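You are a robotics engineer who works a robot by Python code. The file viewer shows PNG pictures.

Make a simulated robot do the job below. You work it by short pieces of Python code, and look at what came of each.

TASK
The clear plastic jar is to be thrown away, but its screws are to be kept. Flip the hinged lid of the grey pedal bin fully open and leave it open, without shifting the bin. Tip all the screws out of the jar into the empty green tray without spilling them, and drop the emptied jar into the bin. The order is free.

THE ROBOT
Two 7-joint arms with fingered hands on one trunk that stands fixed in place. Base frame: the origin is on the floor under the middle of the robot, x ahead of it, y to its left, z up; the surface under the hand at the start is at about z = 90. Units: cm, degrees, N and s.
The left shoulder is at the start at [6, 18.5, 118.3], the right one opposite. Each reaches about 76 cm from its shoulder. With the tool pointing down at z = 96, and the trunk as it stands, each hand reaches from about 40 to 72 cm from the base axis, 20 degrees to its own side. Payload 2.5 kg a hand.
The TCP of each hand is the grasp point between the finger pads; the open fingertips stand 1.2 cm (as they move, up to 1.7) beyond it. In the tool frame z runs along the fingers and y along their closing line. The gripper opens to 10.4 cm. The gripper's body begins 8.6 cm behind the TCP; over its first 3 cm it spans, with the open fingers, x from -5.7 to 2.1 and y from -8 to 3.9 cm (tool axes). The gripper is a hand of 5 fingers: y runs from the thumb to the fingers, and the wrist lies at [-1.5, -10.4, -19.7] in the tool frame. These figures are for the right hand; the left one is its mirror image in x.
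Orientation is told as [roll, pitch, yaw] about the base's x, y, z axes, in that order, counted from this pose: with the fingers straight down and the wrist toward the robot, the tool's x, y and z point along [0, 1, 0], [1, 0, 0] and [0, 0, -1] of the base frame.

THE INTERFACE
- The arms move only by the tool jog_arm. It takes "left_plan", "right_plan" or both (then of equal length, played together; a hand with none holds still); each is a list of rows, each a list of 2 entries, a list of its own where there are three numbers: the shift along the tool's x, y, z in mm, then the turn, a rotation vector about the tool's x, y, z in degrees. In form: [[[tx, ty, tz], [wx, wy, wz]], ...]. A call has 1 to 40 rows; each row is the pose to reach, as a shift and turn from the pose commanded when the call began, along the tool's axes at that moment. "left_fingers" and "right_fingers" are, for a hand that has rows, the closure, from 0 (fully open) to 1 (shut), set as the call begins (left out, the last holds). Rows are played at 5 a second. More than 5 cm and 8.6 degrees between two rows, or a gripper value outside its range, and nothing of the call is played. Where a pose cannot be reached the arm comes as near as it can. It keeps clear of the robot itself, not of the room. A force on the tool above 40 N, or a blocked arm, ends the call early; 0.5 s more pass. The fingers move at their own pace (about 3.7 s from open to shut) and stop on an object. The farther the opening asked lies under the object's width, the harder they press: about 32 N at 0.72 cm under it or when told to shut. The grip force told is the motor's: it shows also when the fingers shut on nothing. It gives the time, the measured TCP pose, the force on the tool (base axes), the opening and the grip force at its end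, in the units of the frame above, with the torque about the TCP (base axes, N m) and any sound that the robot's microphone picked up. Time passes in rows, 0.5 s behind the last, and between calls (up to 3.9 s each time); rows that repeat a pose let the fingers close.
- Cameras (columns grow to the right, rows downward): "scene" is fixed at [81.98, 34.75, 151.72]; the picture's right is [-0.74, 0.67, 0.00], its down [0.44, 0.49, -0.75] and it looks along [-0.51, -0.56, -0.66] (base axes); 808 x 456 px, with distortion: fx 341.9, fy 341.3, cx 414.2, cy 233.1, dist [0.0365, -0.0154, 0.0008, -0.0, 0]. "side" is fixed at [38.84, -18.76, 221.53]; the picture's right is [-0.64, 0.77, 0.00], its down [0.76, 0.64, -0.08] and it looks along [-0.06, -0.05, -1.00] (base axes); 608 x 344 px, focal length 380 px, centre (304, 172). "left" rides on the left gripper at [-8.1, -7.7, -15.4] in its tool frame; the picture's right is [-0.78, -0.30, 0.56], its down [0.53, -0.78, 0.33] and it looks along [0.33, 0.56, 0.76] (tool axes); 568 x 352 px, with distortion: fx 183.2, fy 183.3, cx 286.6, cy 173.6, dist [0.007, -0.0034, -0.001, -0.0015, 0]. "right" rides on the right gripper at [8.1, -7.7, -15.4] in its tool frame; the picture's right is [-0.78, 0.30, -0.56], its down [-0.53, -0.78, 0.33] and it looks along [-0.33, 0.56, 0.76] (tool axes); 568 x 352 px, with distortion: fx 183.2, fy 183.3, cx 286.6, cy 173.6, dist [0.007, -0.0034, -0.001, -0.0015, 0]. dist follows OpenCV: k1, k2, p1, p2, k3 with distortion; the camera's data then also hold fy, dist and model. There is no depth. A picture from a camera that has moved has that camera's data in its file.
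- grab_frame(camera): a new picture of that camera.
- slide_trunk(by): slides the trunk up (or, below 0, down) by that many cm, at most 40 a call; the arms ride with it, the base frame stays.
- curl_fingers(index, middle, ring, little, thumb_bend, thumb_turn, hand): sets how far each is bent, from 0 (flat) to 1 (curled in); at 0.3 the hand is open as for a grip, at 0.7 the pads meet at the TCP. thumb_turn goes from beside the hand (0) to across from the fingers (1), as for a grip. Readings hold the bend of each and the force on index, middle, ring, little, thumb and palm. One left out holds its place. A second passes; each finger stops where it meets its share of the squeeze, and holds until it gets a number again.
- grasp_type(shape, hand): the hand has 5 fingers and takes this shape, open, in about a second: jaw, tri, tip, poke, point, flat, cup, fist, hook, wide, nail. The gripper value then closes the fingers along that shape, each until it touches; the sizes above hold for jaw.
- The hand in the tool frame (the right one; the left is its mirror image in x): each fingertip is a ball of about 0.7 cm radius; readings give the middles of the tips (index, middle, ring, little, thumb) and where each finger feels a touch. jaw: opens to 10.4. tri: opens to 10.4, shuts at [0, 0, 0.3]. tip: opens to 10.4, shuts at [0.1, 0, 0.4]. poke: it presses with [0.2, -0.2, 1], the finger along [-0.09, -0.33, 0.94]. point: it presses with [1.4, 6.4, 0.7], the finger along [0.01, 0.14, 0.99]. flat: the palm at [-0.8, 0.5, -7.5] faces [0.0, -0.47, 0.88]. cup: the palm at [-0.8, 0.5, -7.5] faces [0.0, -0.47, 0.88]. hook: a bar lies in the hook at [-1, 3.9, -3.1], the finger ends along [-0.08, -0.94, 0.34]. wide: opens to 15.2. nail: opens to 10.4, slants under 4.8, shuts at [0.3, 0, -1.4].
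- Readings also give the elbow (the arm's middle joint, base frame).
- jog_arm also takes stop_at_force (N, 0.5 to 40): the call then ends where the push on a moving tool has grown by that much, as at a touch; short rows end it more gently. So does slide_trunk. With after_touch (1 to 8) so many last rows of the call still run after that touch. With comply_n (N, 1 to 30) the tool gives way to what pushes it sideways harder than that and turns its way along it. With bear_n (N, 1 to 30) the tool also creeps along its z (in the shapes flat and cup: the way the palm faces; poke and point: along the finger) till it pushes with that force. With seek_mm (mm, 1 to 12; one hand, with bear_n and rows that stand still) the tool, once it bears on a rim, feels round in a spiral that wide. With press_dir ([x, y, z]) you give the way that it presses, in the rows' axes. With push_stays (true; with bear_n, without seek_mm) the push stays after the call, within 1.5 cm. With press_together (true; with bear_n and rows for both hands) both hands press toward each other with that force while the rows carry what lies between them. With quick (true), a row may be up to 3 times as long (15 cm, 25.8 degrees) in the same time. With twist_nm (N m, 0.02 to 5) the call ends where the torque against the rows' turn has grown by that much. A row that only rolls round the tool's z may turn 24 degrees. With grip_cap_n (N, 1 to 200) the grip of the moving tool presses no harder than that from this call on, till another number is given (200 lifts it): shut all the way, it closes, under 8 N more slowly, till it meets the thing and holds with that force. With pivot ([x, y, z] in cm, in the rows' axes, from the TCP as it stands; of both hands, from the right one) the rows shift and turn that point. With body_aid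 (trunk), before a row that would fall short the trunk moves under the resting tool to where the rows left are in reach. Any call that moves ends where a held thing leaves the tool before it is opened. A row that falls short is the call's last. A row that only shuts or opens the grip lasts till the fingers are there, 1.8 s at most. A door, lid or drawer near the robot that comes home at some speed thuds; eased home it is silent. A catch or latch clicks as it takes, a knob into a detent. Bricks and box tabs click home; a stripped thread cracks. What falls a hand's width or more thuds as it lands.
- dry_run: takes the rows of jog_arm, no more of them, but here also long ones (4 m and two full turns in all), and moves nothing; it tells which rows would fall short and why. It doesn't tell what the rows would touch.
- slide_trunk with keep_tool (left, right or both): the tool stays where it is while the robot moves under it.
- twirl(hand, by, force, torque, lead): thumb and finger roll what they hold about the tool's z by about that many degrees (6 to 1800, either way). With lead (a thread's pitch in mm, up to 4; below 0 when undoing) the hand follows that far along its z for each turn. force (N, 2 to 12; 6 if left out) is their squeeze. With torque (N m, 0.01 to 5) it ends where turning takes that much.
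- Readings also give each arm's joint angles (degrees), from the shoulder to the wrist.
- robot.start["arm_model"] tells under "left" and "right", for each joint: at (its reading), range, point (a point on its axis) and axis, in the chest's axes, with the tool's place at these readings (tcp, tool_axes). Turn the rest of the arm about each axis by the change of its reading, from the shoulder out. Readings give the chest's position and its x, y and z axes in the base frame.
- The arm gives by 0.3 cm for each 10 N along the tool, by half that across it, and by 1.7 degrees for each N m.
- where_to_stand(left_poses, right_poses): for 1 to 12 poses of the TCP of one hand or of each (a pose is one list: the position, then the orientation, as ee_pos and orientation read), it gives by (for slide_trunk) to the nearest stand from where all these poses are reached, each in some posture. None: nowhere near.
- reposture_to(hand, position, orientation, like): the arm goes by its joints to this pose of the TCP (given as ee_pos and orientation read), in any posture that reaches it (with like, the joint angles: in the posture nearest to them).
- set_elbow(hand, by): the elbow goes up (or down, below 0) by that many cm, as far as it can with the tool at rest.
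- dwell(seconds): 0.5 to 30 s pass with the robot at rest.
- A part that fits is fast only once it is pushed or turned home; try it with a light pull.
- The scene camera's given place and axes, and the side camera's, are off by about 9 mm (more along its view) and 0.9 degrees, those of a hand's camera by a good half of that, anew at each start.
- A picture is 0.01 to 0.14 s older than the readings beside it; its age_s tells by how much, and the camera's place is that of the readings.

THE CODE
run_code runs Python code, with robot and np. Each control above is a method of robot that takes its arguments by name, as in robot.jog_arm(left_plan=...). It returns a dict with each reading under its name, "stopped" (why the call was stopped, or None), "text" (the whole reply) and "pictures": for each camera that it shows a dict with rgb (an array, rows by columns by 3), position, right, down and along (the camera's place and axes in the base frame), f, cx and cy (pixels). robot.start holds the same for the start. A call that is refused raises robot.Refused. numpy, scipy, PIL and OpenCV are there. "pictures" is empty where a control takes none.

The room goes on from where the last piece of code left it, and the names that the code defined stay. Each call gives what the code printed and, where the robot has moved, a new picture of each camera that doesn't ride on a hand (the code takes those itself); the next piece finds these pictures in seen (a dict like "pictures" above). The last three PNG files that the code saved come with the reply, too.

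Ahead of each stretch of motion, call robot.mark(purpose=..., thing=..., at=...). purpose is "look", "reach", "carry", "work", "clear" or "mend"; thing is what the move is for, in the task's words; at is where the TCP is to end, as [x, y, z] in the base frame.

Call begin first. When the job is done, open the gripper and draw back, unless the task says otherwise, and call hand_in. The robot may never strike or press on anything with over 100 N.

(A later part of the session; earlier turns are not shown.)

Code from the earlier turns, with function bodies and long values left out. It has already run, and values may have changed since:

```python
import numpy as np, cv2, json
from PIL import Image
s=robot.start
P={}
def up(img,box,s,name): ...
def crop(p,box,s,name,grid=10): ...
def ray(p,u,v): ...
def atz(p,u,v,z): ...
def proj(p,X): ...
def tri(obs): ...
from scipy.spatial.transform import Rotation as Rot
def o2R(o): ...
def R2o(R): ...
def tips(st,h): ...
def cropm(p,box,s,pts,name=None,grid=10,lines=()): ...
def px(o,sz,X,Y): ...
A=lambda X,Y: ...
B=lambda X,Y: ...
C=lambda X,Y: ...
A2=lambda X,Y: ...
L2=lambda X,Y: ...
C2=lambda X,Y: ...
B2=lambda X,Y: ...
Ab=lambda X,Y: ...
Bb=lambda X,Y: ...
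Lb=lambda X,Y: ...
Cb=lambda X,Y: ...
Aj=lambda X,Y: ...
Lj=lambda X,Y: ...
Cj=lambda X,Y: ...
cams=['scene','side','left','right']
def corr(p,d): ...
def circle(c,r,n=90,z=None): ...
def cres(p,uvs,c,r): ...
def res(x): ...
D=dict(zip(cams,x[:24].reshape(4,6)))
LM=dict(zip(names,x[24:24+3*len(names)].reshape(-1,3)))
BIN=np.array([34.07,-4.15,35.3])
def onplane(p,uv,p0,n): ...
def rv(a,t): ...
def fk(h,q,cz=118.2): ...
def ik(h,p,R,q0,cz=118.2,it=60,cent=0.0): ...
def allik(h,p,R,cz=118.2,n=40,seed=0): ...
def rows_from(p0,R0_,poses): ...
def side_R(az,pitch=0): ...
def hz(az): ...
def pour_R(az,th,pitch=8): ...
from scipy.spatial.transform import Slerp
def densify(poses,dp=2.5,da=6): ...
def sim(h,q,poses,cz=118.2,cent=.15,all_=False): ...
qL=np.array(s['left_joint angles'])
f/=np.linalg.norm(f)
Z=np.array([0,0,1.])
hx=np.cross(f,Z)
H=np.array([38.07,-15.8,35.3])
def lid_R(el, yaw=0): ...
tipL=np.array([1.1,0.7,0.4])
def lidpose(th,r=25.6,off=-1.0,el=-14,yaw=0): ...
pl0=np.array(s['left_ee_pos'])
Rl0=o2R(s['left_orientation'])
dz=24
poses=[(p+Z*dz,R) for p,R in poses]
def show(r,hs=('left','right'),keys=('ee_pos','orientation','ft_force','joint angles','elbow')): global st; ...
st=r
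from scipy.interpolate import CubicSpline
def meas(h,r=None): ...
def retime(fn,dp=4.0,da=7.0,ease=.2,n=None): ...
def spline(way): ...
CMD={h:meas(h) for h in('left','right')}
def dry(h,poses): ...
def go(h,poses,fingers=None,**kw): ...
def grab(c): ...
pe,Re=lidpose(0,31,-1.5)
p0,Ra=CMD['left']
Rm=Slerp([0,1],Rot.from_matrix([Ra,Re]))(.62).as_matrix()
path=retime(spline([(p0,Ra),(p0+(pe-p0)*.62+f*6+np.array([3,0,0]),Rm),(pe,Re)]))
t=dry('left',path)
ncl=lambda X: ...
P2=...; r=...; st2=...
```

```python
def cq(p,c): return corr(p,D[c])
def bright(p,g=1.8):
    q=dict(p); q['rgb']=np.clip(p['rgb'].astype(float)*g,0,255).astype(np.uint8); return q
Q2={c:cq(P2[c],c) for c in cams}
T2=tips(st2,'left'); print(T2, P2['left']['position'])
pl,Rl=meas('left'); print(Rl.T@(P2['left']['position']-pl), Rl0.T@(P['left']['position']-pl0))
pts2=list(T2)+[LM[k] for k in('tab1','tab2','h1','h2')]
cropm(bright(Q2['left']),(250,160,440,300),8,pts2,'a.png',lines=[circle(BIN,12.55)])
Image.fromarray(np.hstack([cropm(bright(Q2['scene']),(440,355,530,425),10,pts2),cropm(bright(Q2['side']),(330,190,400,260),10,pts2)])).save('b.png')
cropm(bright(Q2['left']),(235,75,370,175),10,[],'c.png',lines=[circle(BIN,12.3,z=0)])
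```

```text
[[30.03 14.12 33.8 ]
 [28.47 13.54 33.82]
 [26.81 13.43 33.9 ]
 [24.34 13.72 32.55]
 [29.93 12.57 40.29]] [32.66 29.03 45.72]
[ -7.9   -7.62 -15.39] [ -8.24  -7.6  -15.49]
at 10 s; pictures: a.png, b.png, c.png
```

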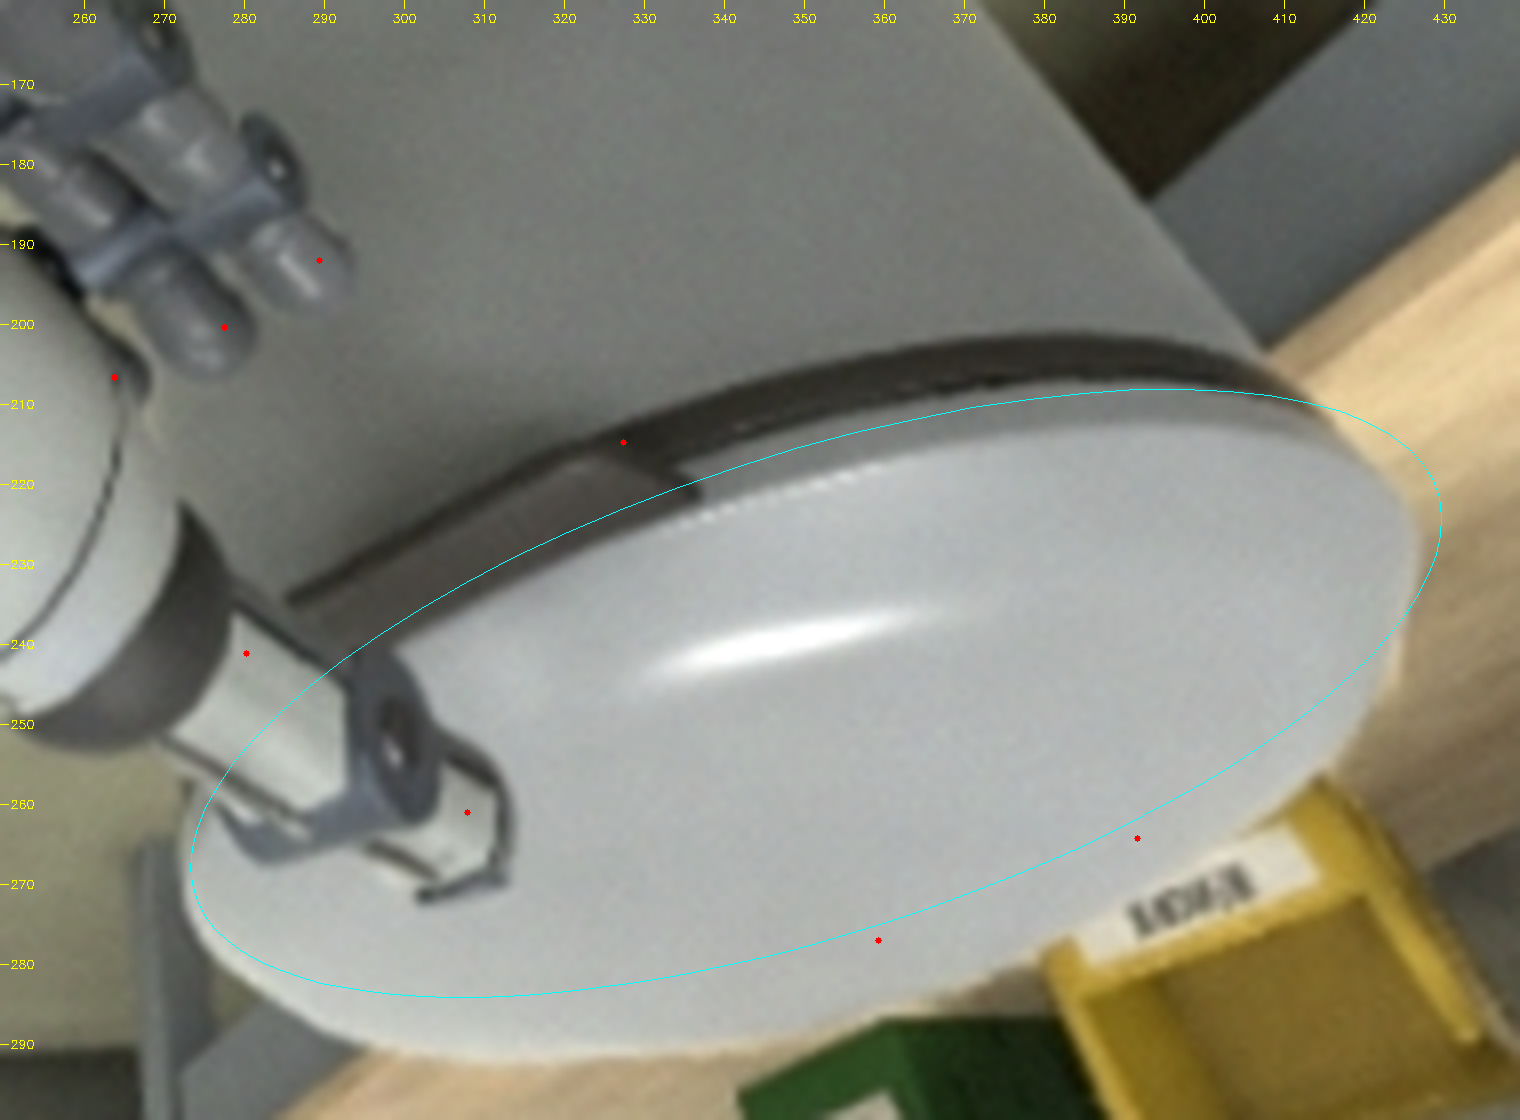

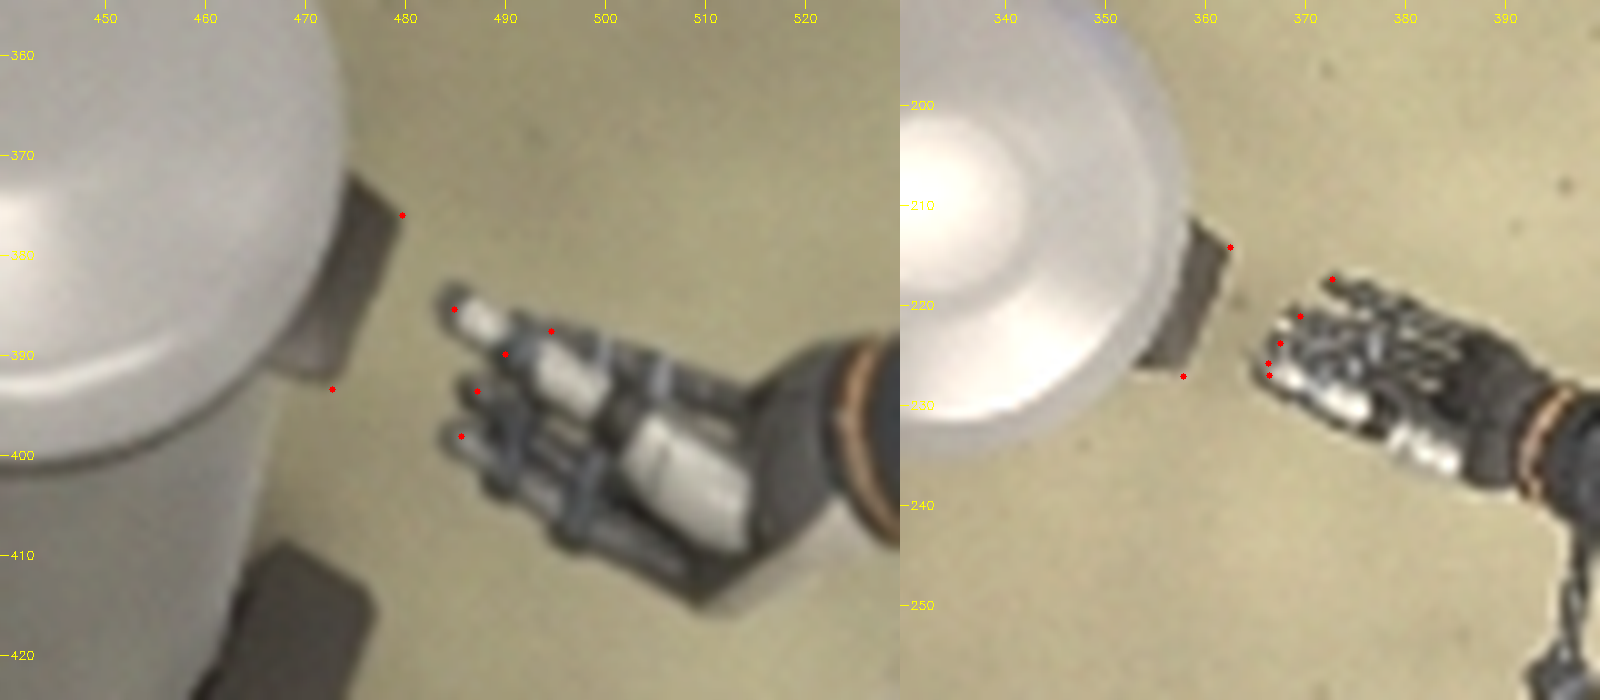

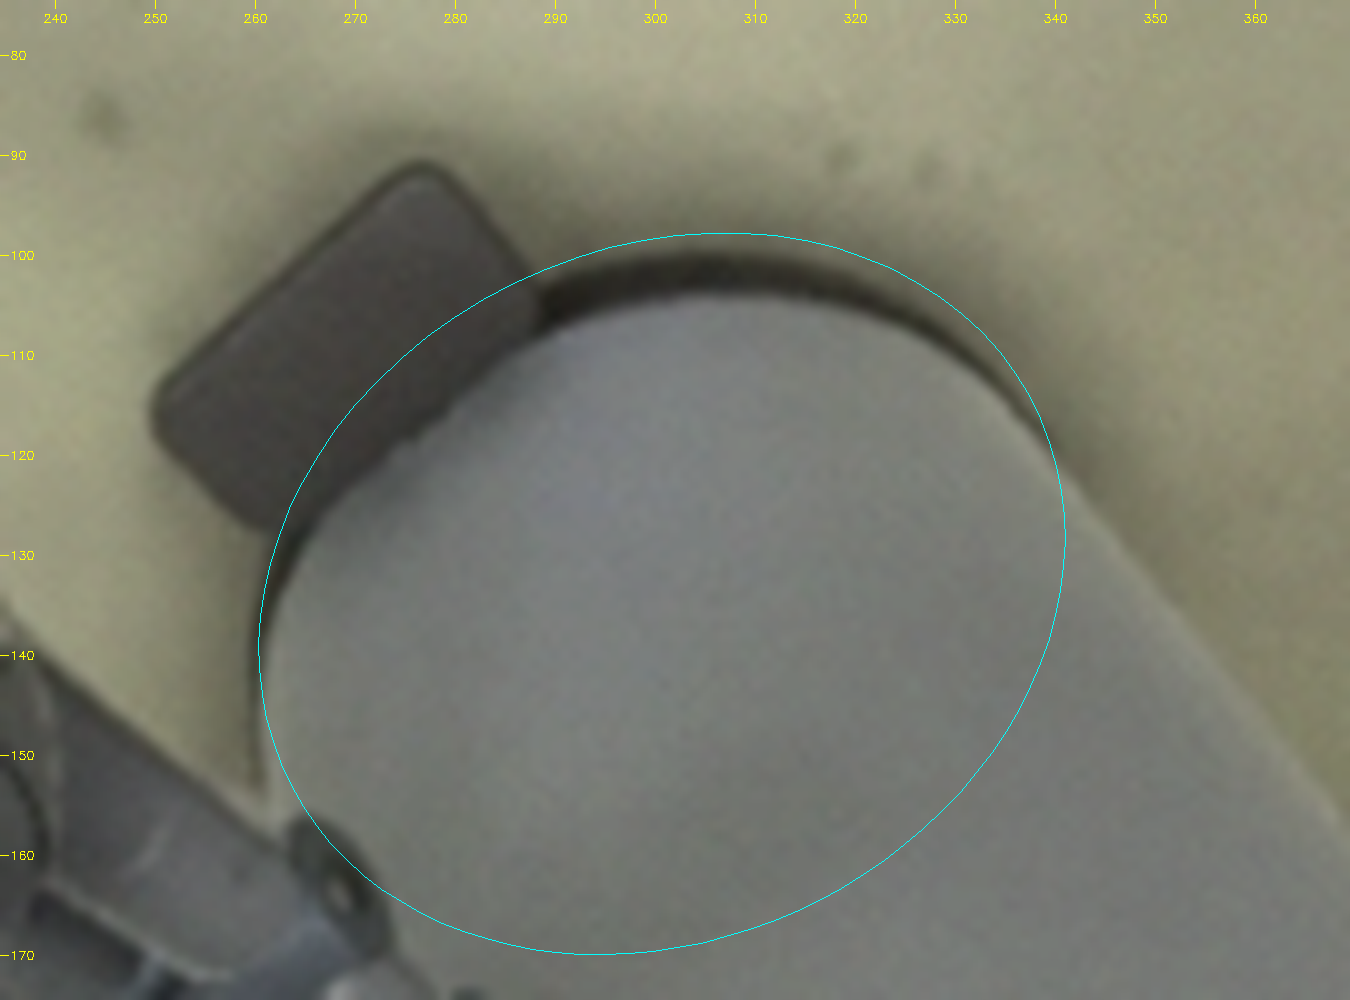

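```python
robot.mark(purpose='work',thing='hinged lid of the grey pedal bin',at=lidpose(12,25.75,-0.7)[0].round(1).tolist())
path=[lidpose(0,r_,-1.5) for r_ in (30,29,28,27,26.3)]+[lidpose(0,25.95,-1.25),lidpose(0,25.85,-0.7)]+[lidpose(t,25.85-t/120,-0.7) for t in (2,4,6,8,10,12)]
r=go('left',path,stop_at_force=5); print(r['left_finger forces'],r['left_fingertips'],[ (k,r[k]) for k in r if 'touch' in k])
P3={c:grab(c) for c in ('scene','side','left')}
crop(bright(P3['left'],1.6),(200,60,480,320),5,'a.png',20)
crop(bright(P3['scene']),(380,300,540,456),6,'b.png')
```

```text
t 14.8 stopped None chest [-0.04, -0.05, 95.29]
left {'ee_pos': [31.11, 8.77, 40.72], 'orientation': [0.2, 76.2, 108.7], 'ft_force': [1.1, 0.8, -1.2], 'joint angles': [24.4, 44.6, -89.3, 76.3, -57.1, 10.2, -94.0], 'elbow': [14.7, 36.04, 76.39]}
left joints allow a turn about the tool's z of [20.0, -60.0]
err [ 0.18  0.01 -0.02] [-0.2  -0.02 -0.16]
[0.6, 0.6, 0.0, 0.0, 0.0, 0.1] [[-0.83, 0.64, 0.39], [1.19, 0.62, 0.27], [2.83, 0.87, 0.05], [4.94, 2.24, -0.73], [-0.04, -5.93, 0.21]] [('left_touch', [[-0.75, 0.04, 0.38], [1.15, 0.07, 0.3], None, None, None])]
at 15 s; pictures: scene, side, a.png, b.png
```

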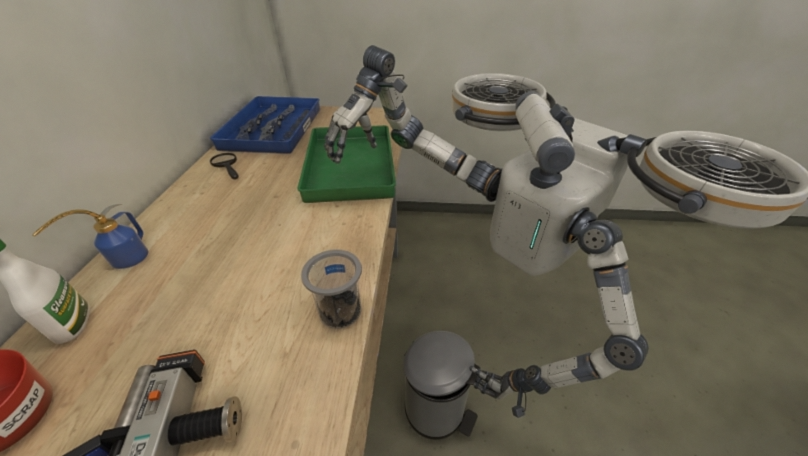

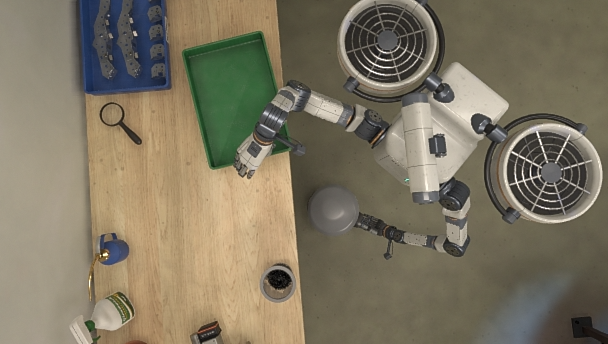

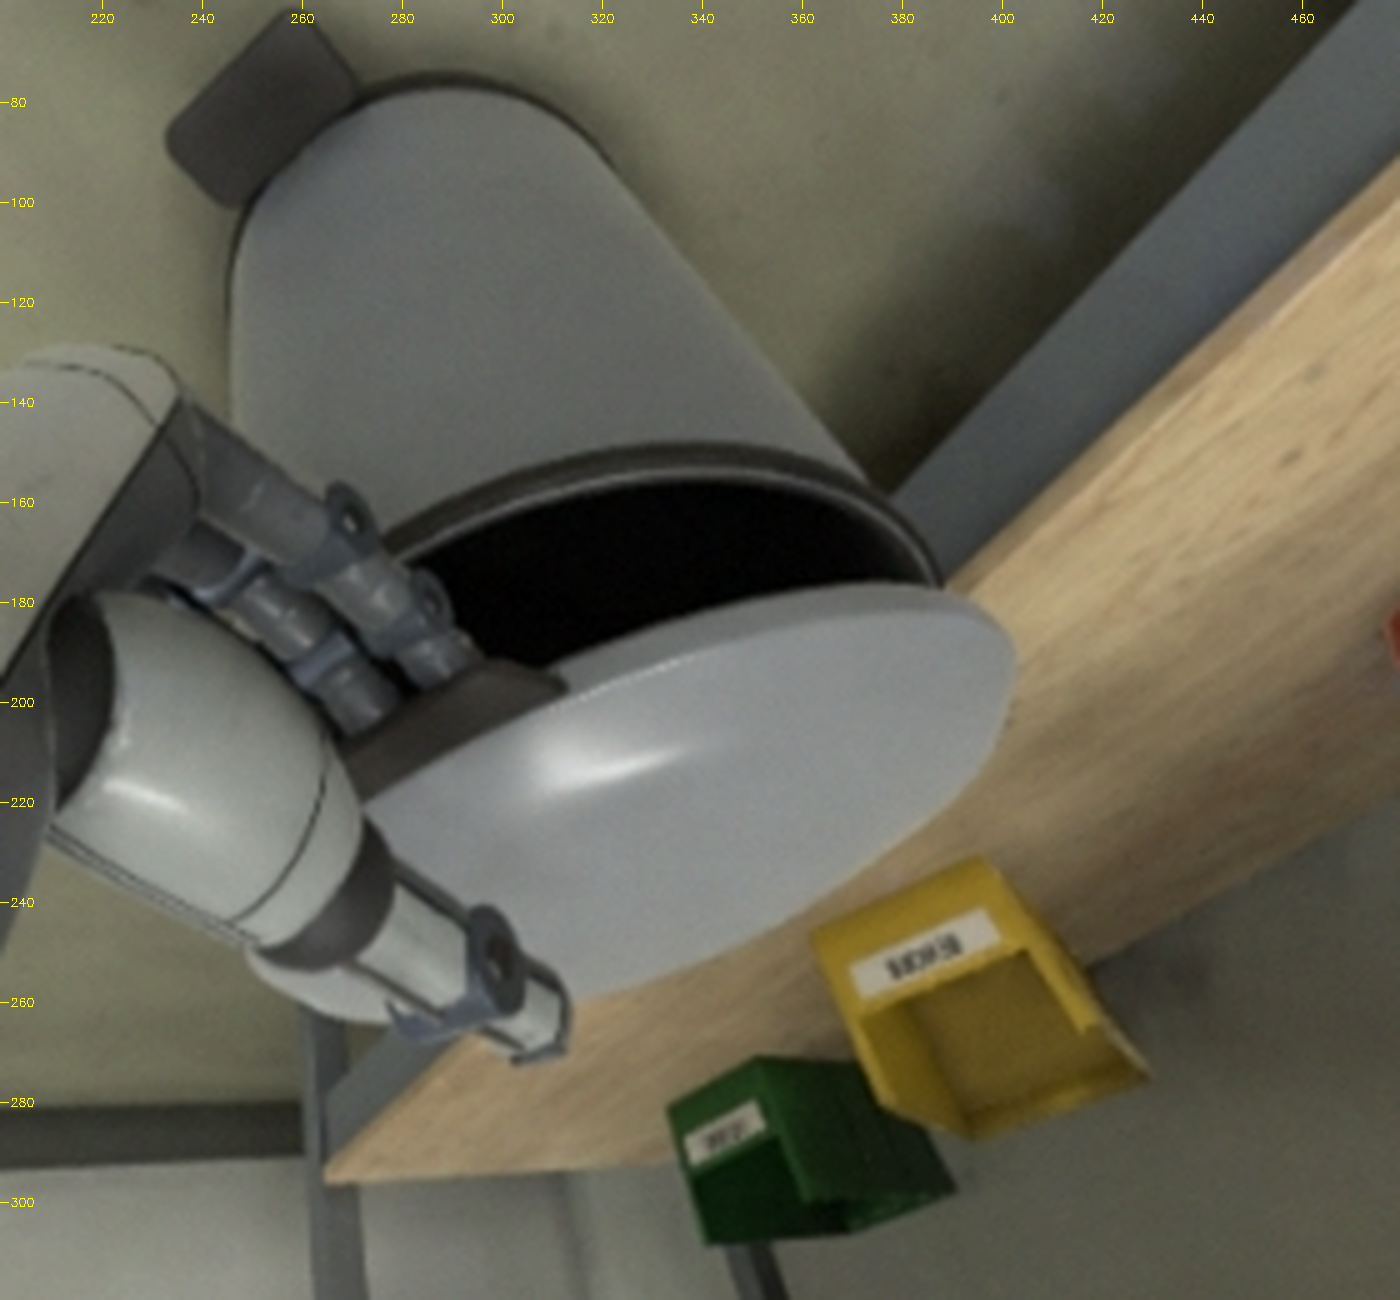

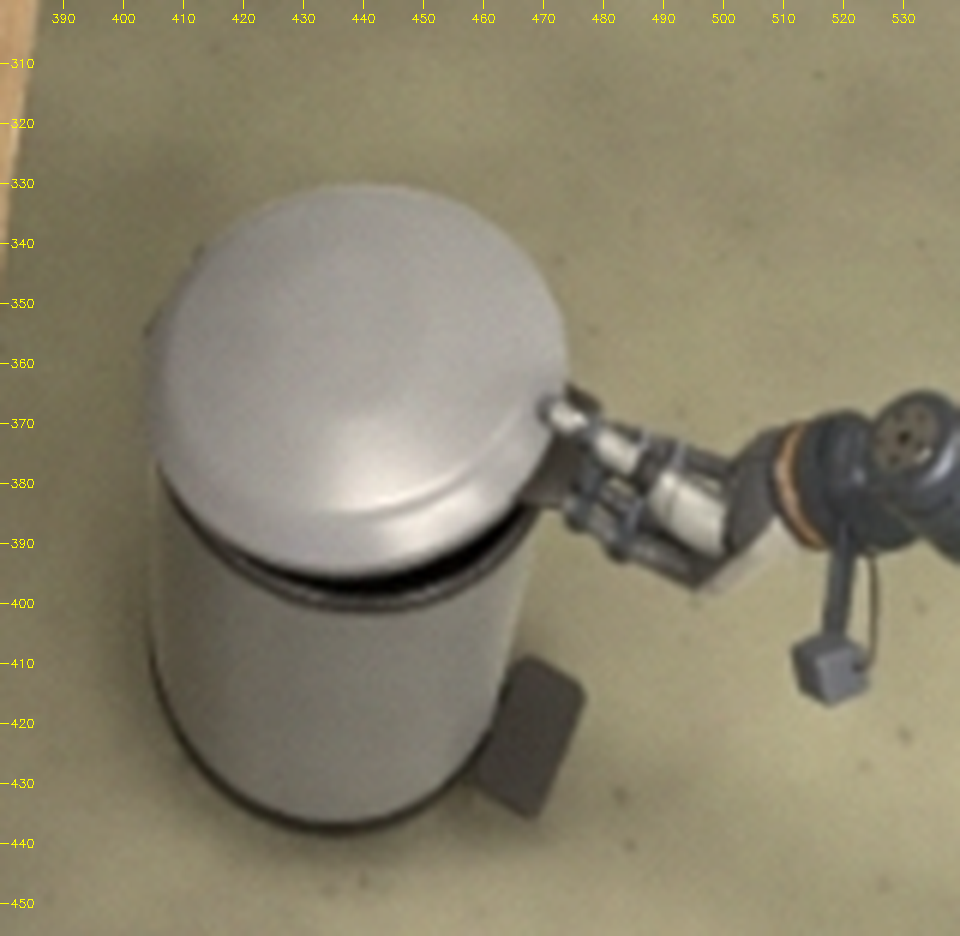

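```python
rr=lambda th:np.interp(th,[12,35,70,110],[25.75,25.15,24.9,24.8])
path=retime(lambda u:lidpose(12+62*u,rr(12+62*u),-0.7),dp=2.0)
t=dry('left',path); print(len(path),t)
robot.mark(purpose='work',thing='hinged lid of the grey pedal bin',at=path[-1][0].round(1).tolist())
if t.startswith('every row'):
    r=go('left',path); print(r['left_finger forces'],r['left_fingertips'],r.get('left_touch'))
    P4={c:grab(c) for c in ('scene','side','left')}
    crop(bright(P4['left'],1.6),(120,0,480,300),4,'a.png',20)
    crop(bright(P4['scene']),(370,280,540,456),6,'b.png')
```

```text
18 every row is in reach
left fingertips at the last pose, as now bent (base frame): [[37.6, -8.2, 59.1], [35.7, -8.7, 59.2], [34.1, -9.0, 59.0], [31.7, -8.5, 57.8], [37.3, -9.7, 65.5]]
t 18.9 stopped None chest [-0.04, 0.05, 95.15]
left {'ee_pos': [36.79, -8.2, 59.91], 'orientation': [0.2, 76.1, 108.7], 'ft_force': [-0.3, 0.4, 0.0], 'joint angles': [91.1, 15.2, -140.5, 110.2, 1.8, -21.5, -88.4], 'elbow': [32.49, 24.61, 94.03]}
left joints allow a turn about the tool's z of [150.0, -310.0]
err [ 0.16 -0.1   0.1 ] [-0.11  0.01 -0.16]
[0.0, 0.1, 0.1, 0.1, 0.1, 0.1] [[-0.57, 0.71, 0.4], [1.05, 0.38, 0.37], [2.8, 0.71, 0.01], [4.94, 2.24, -0.73], [-0.04, -5.93, 0.21]] None
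at 19 s; pictures: scene, side, a.png, b.png
```

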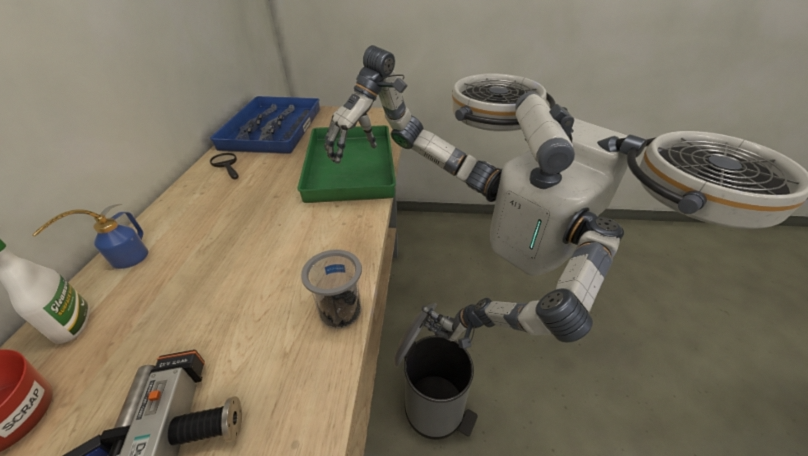

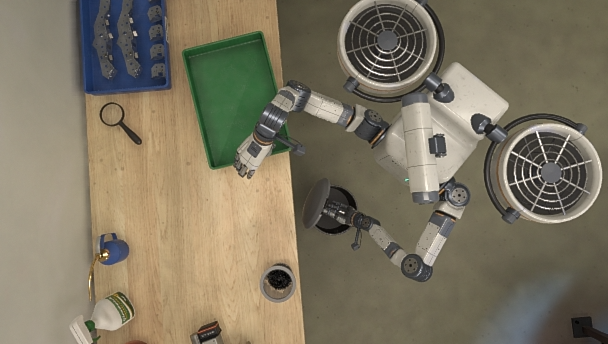

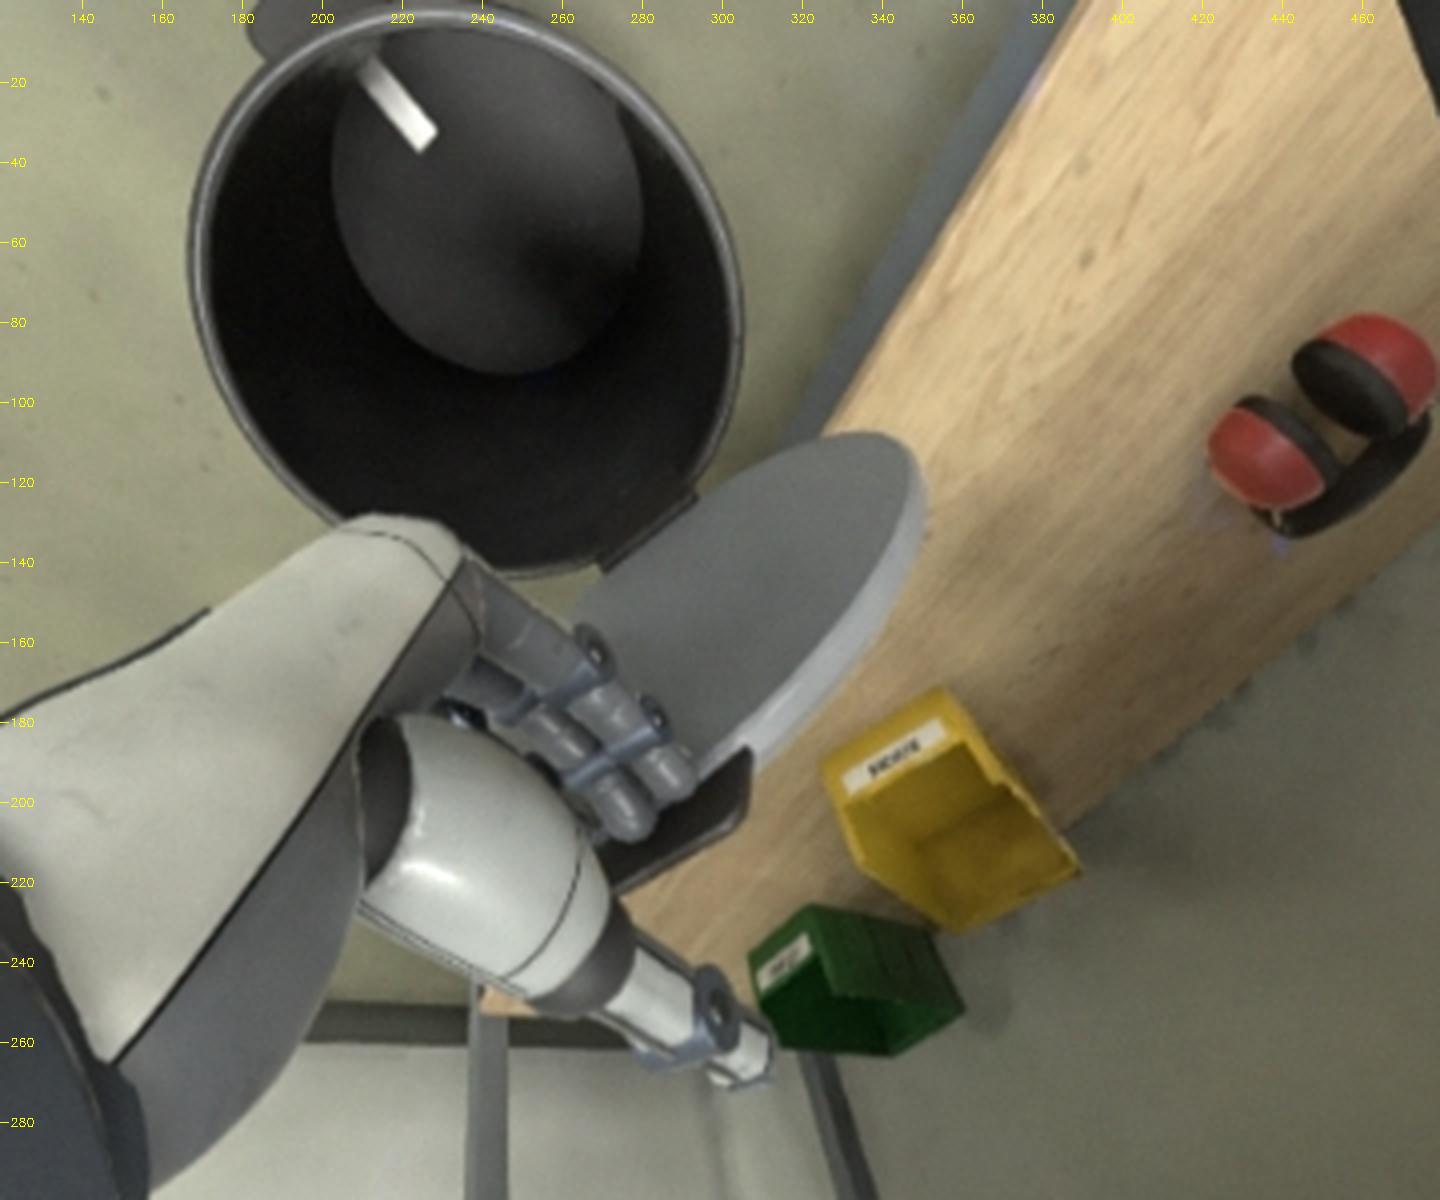

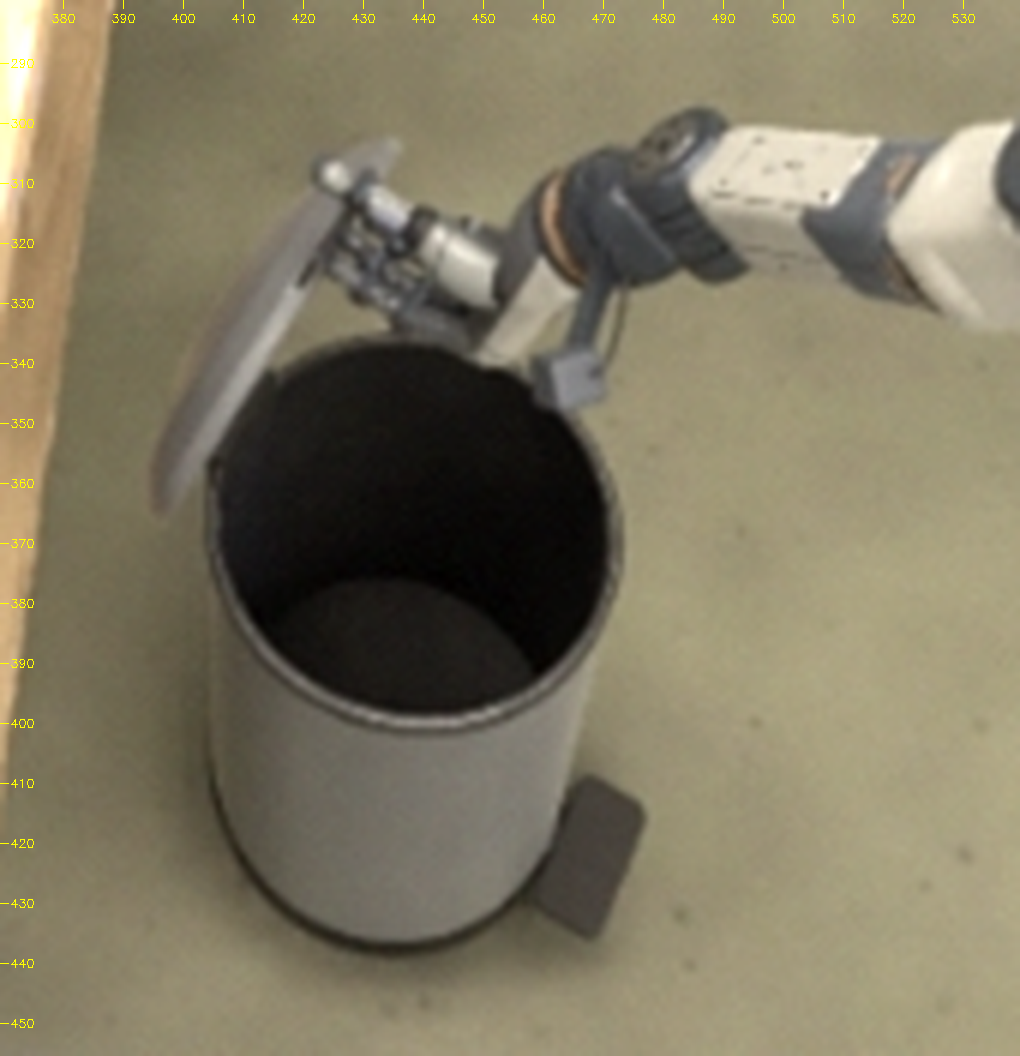

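```python
rr=lambda th:np.interp(th,[12,35,74,90,120],[25.75,25.15,24.9,24.2,24.0])
path=[lidpose(t,rr(t),-0.7) for t in np.linspace(74,93,11)[1:]]
robot.mark(purpose='work',thing='hinged lid of the grey pedal bin',at=path[-1][0].round(1).tolist())
r=go('left',path,stop_at_force=2); print(r['left_finger forces'],r['left_fingertips'],r.get('left_touch'))
def lidlines(th):
    a=np.radians(th); u=f*np.cos(a)+Z*np.sin(a); n=-f*np.sin(a)+Z*np.cos(a); H0=H-Z*.3
    b=np.linspace(0,2*np.pi,60)[:,None]
    return [H0+u*12.3+12.35*(np.cos(b)*u+np.sin(b)*hx),np.array([H0+u*r_+hx*w+n*.6 for r_,w in[(24.3,-3.3),(26.6,-3.3),(26.6,3.3),(24.3,3.3)]])]
P5={c:grab(c) for c in ('scene','side','left')}
cropm(bright(cq(P5['left'],'left'),1.6),(120,0,480,300),4,[],'a.png',20,lidlines(93))
Image.fromarray(np.hstack([cropm(bright(cq(P5['scene'],'scene')),(350,280,500,456),6,[],lines=lidlines(93)),cropm(bright(cq(P5['side'],'side')),(260,120,400,296),6,[],lines=lidlines(93))])).save('b.png')
```

```text
t 22.7 stopped None chest [-0.02, 0.05, 95.54]
left {'ee_pos': [39.15, -15.76, 60.34], 'orientation': [0.2, 76.1, 108.8], 'ft_force': [0.0, -0.5, -0.7], 'joint angles': [87.3, 3.6, -132.7, 95.9, 26.3, -19.4, -106.7], 'elbow': [33.25, 18.88, 93.01]}
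left joints allow a turn about the tool's z of [160.0, -300.0]
err [-0.07  0.02  0.08] [-0.11  0.01 -0.06]
[0.0, 0.1, 0.1, 0.0, 0.0, 0.0] [[-0.57, 0.71, 0.4], [1.11, 0.66, 0.36], [2.8, 0.71, 0.01], [4.94, 2.24, -0.73], [-0.04, -5.93, 0.21]] None
at 23 s; pictures: scene, side, a.png, b.png
```

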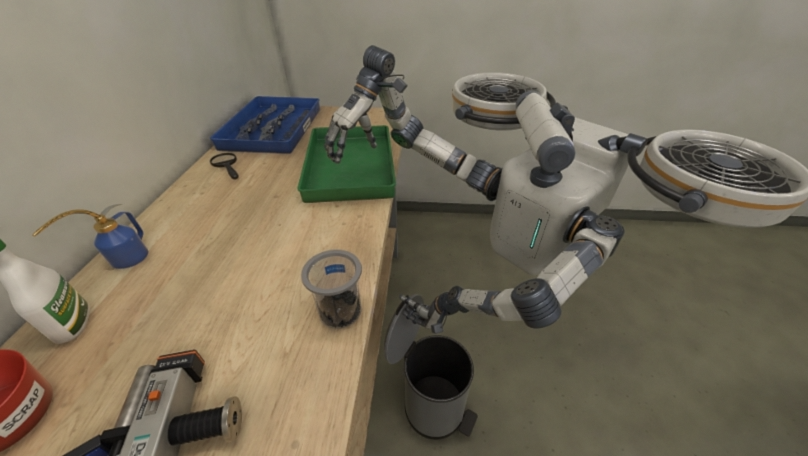

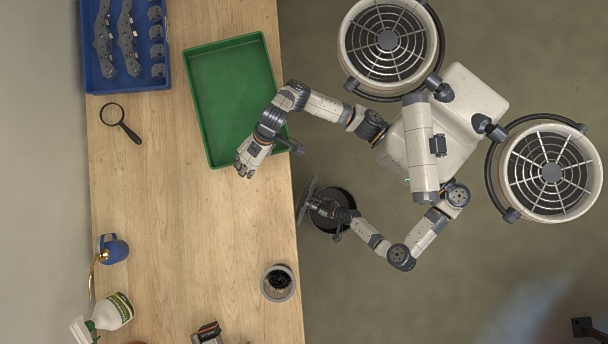

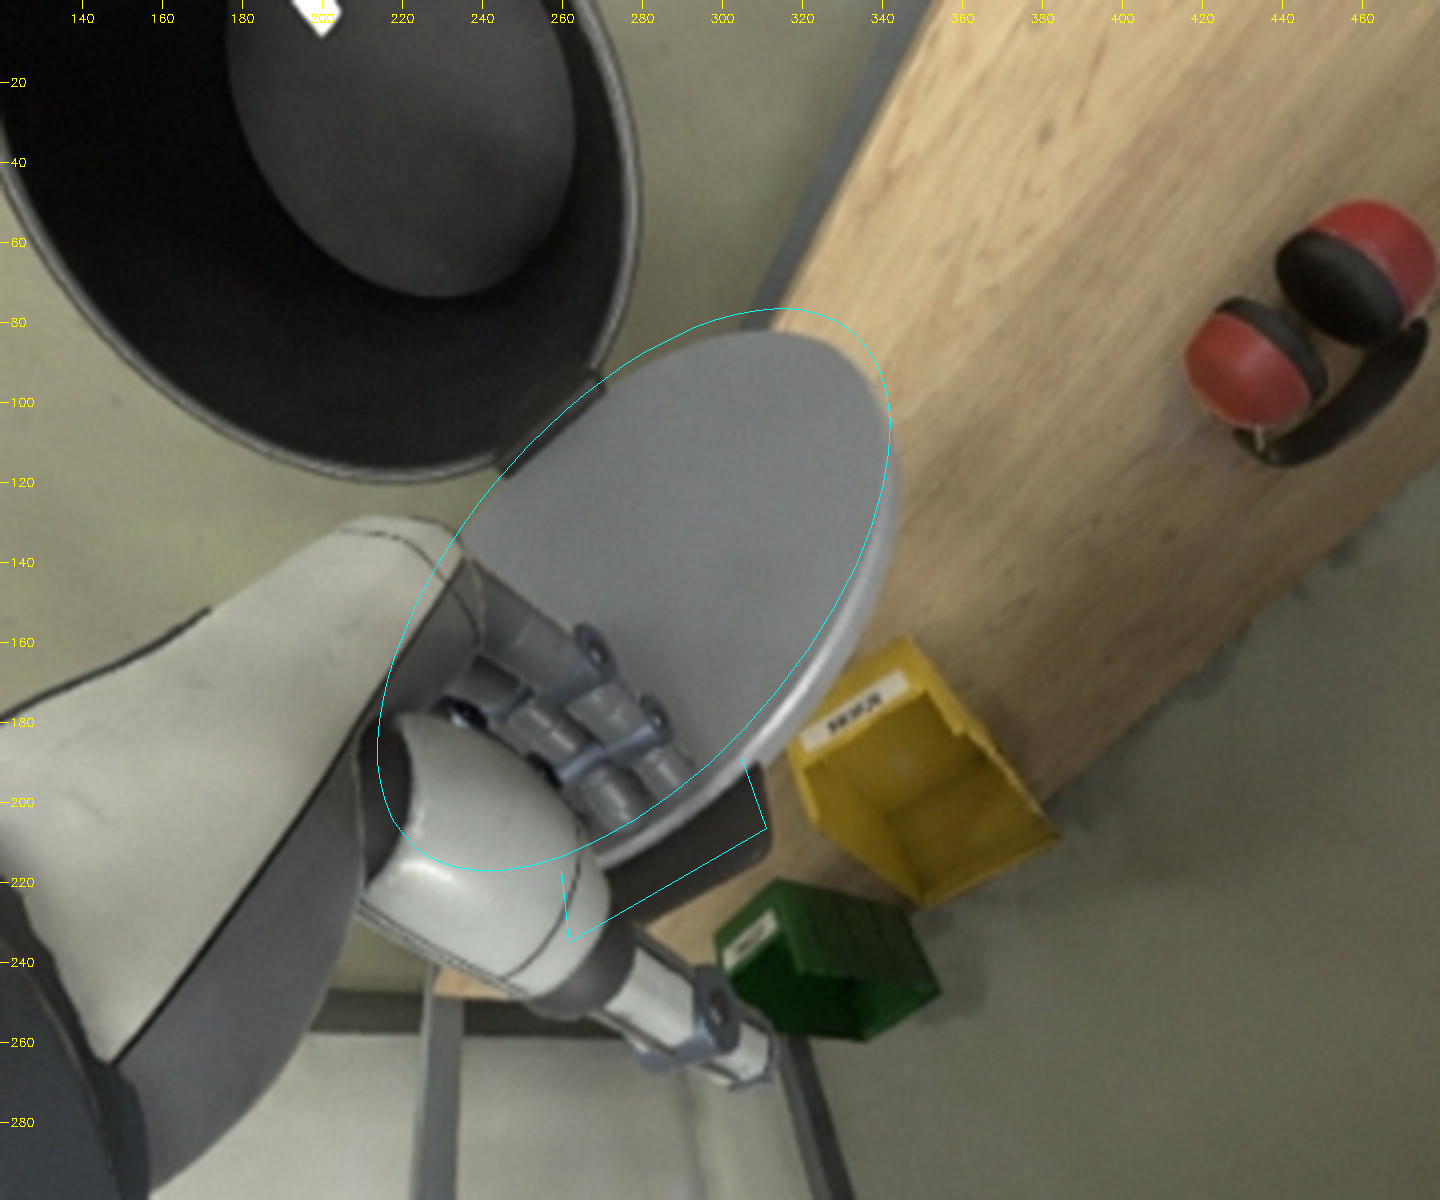

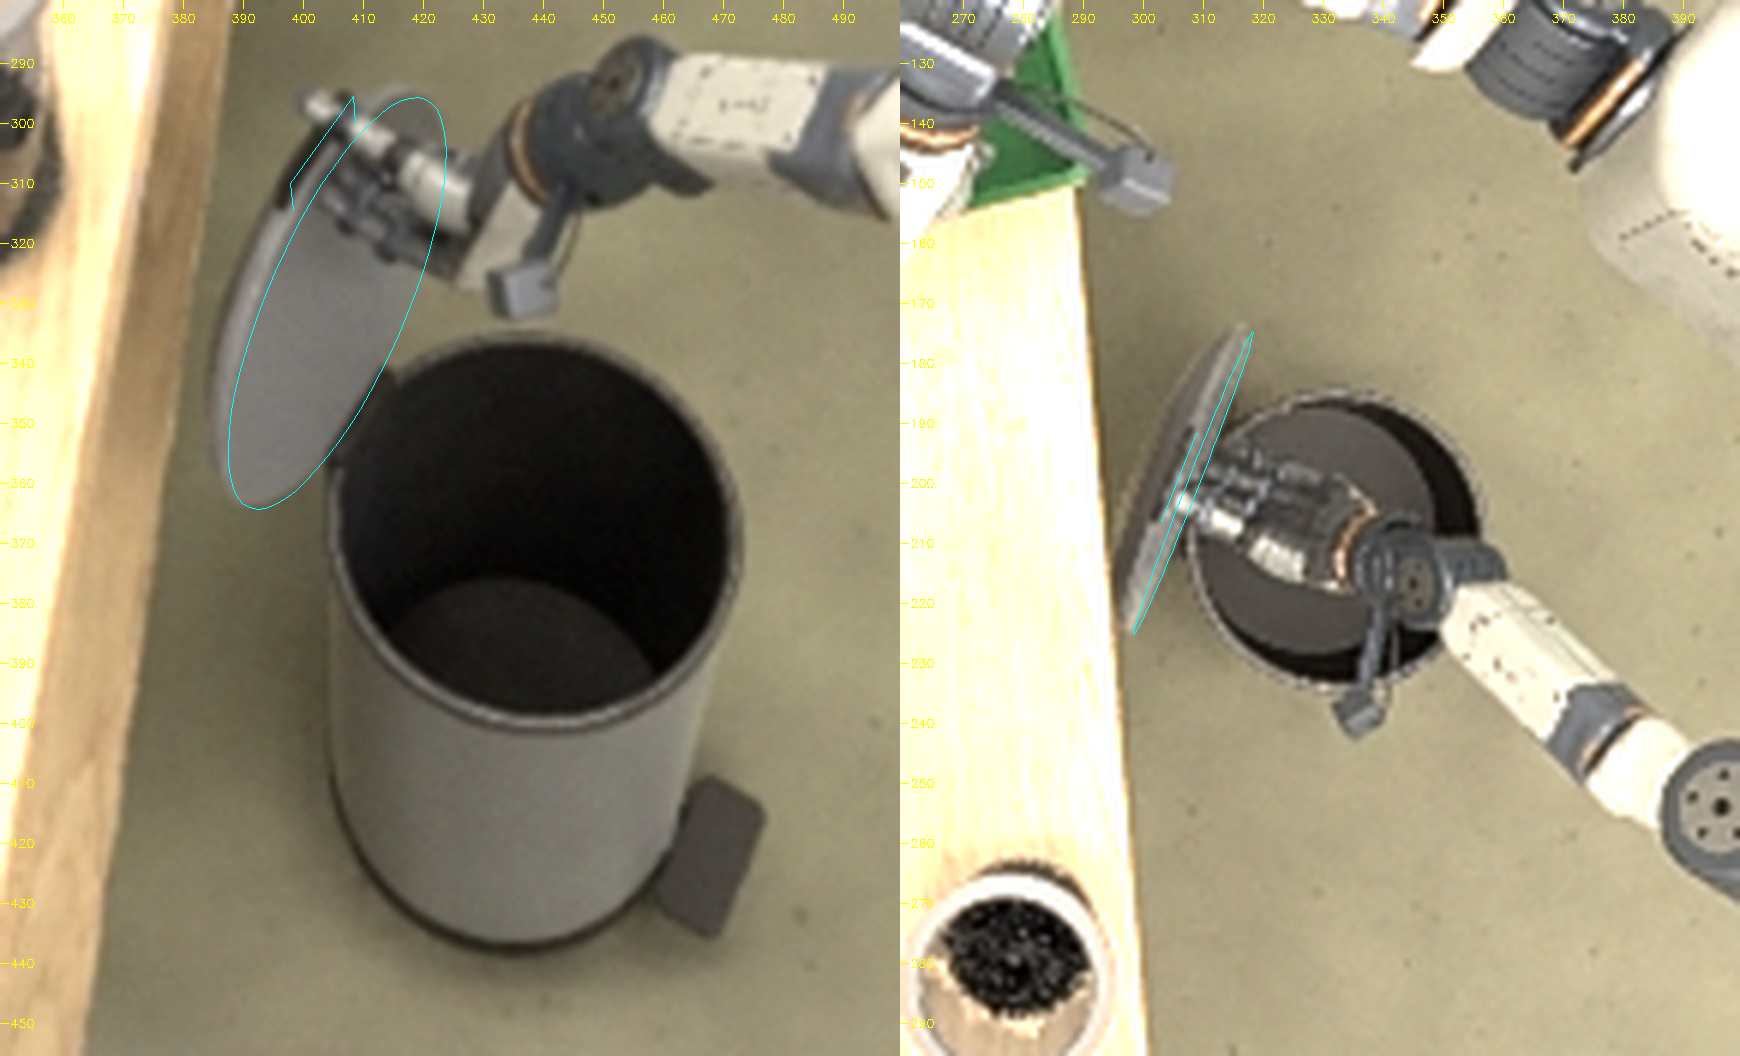

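```python
path=[lidpose(t,rr(t),-0.7) for t in np.linspace(93,108,19)[1:]]
robot.mark(purpose='work',thing='hinged lid of the grey pedal bin',at=path[-1][0].round(1).tolist())
r=go('left',path,stop_at_force=1.2); print(r['left_finger forces'],r['left_fingertips'],r.get('left_touch'))
tm=tips(st,'left')[1]-H; th=np.degrees(np.arctan2(tm@Z,tm@f))+1.65; print(th)
P6={c:grab(c) for c in ('scene','side','left')}
def lidshow(PP,th):
    cropm(bright(cq(PP['left'],'left'),1.6),(120,0,480,300),4,[],'a.png',20,lidlines(th))
    Image.fromarray(np.hstack([cropm(bright(cq(PP['scene'],'scene')),(350,280,500,456),6,[],lines=lidlines(th)),cropm(bright(cq(PP['side'],'side')),(260,120,400,296),6,[],lines=lidlines(th))])).save('b.png')
lidshow(P6,th)
```

```text
t 24.1 stopped stopped in row 3 (left hand): the force on the tool changed by as much as was asked; the commanded pose now lies on the row's line, as far along as the tool got chest [0.04, -0.02, 95.15]
left {'ee_pos': [39.42, -16.2, 60.17], 'orientation': [0.2, 76.1, 108.7], 'ft_force': [-1.6, 2.7, 1.0], 'joint angles': [87.3, 3.1, -131.9, 95.4, 28.8, -19.6, -108.8], 'elbow': [32.95, 18.25, 92.39]}
left joints allow a turn about the tool's z of [170.0, -300.0]
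stopped in row 3 (left hand) the force on the tool changed by as much as was asked; the commanded pose now lies on the row's line, as far along as the tool got
err [-1.79  5.46  0.98] [-0.11  0.01 -0.16]
[0.1, 2.4, 0.0, 0.0, 0.1, 0.0] [[-0.49, 0.67, 0.42], [1.05, 0.88, 0.43], [2.8, 0.71, 0.01], [4.94, 2.24, -0.73], [-0.04, -5.93, 0.21]] [None, [0.97, 0.53, 1.21], None, None, None]
94.07832104626662
at 24 s; pictures: scene, side, a.png, b.png
```

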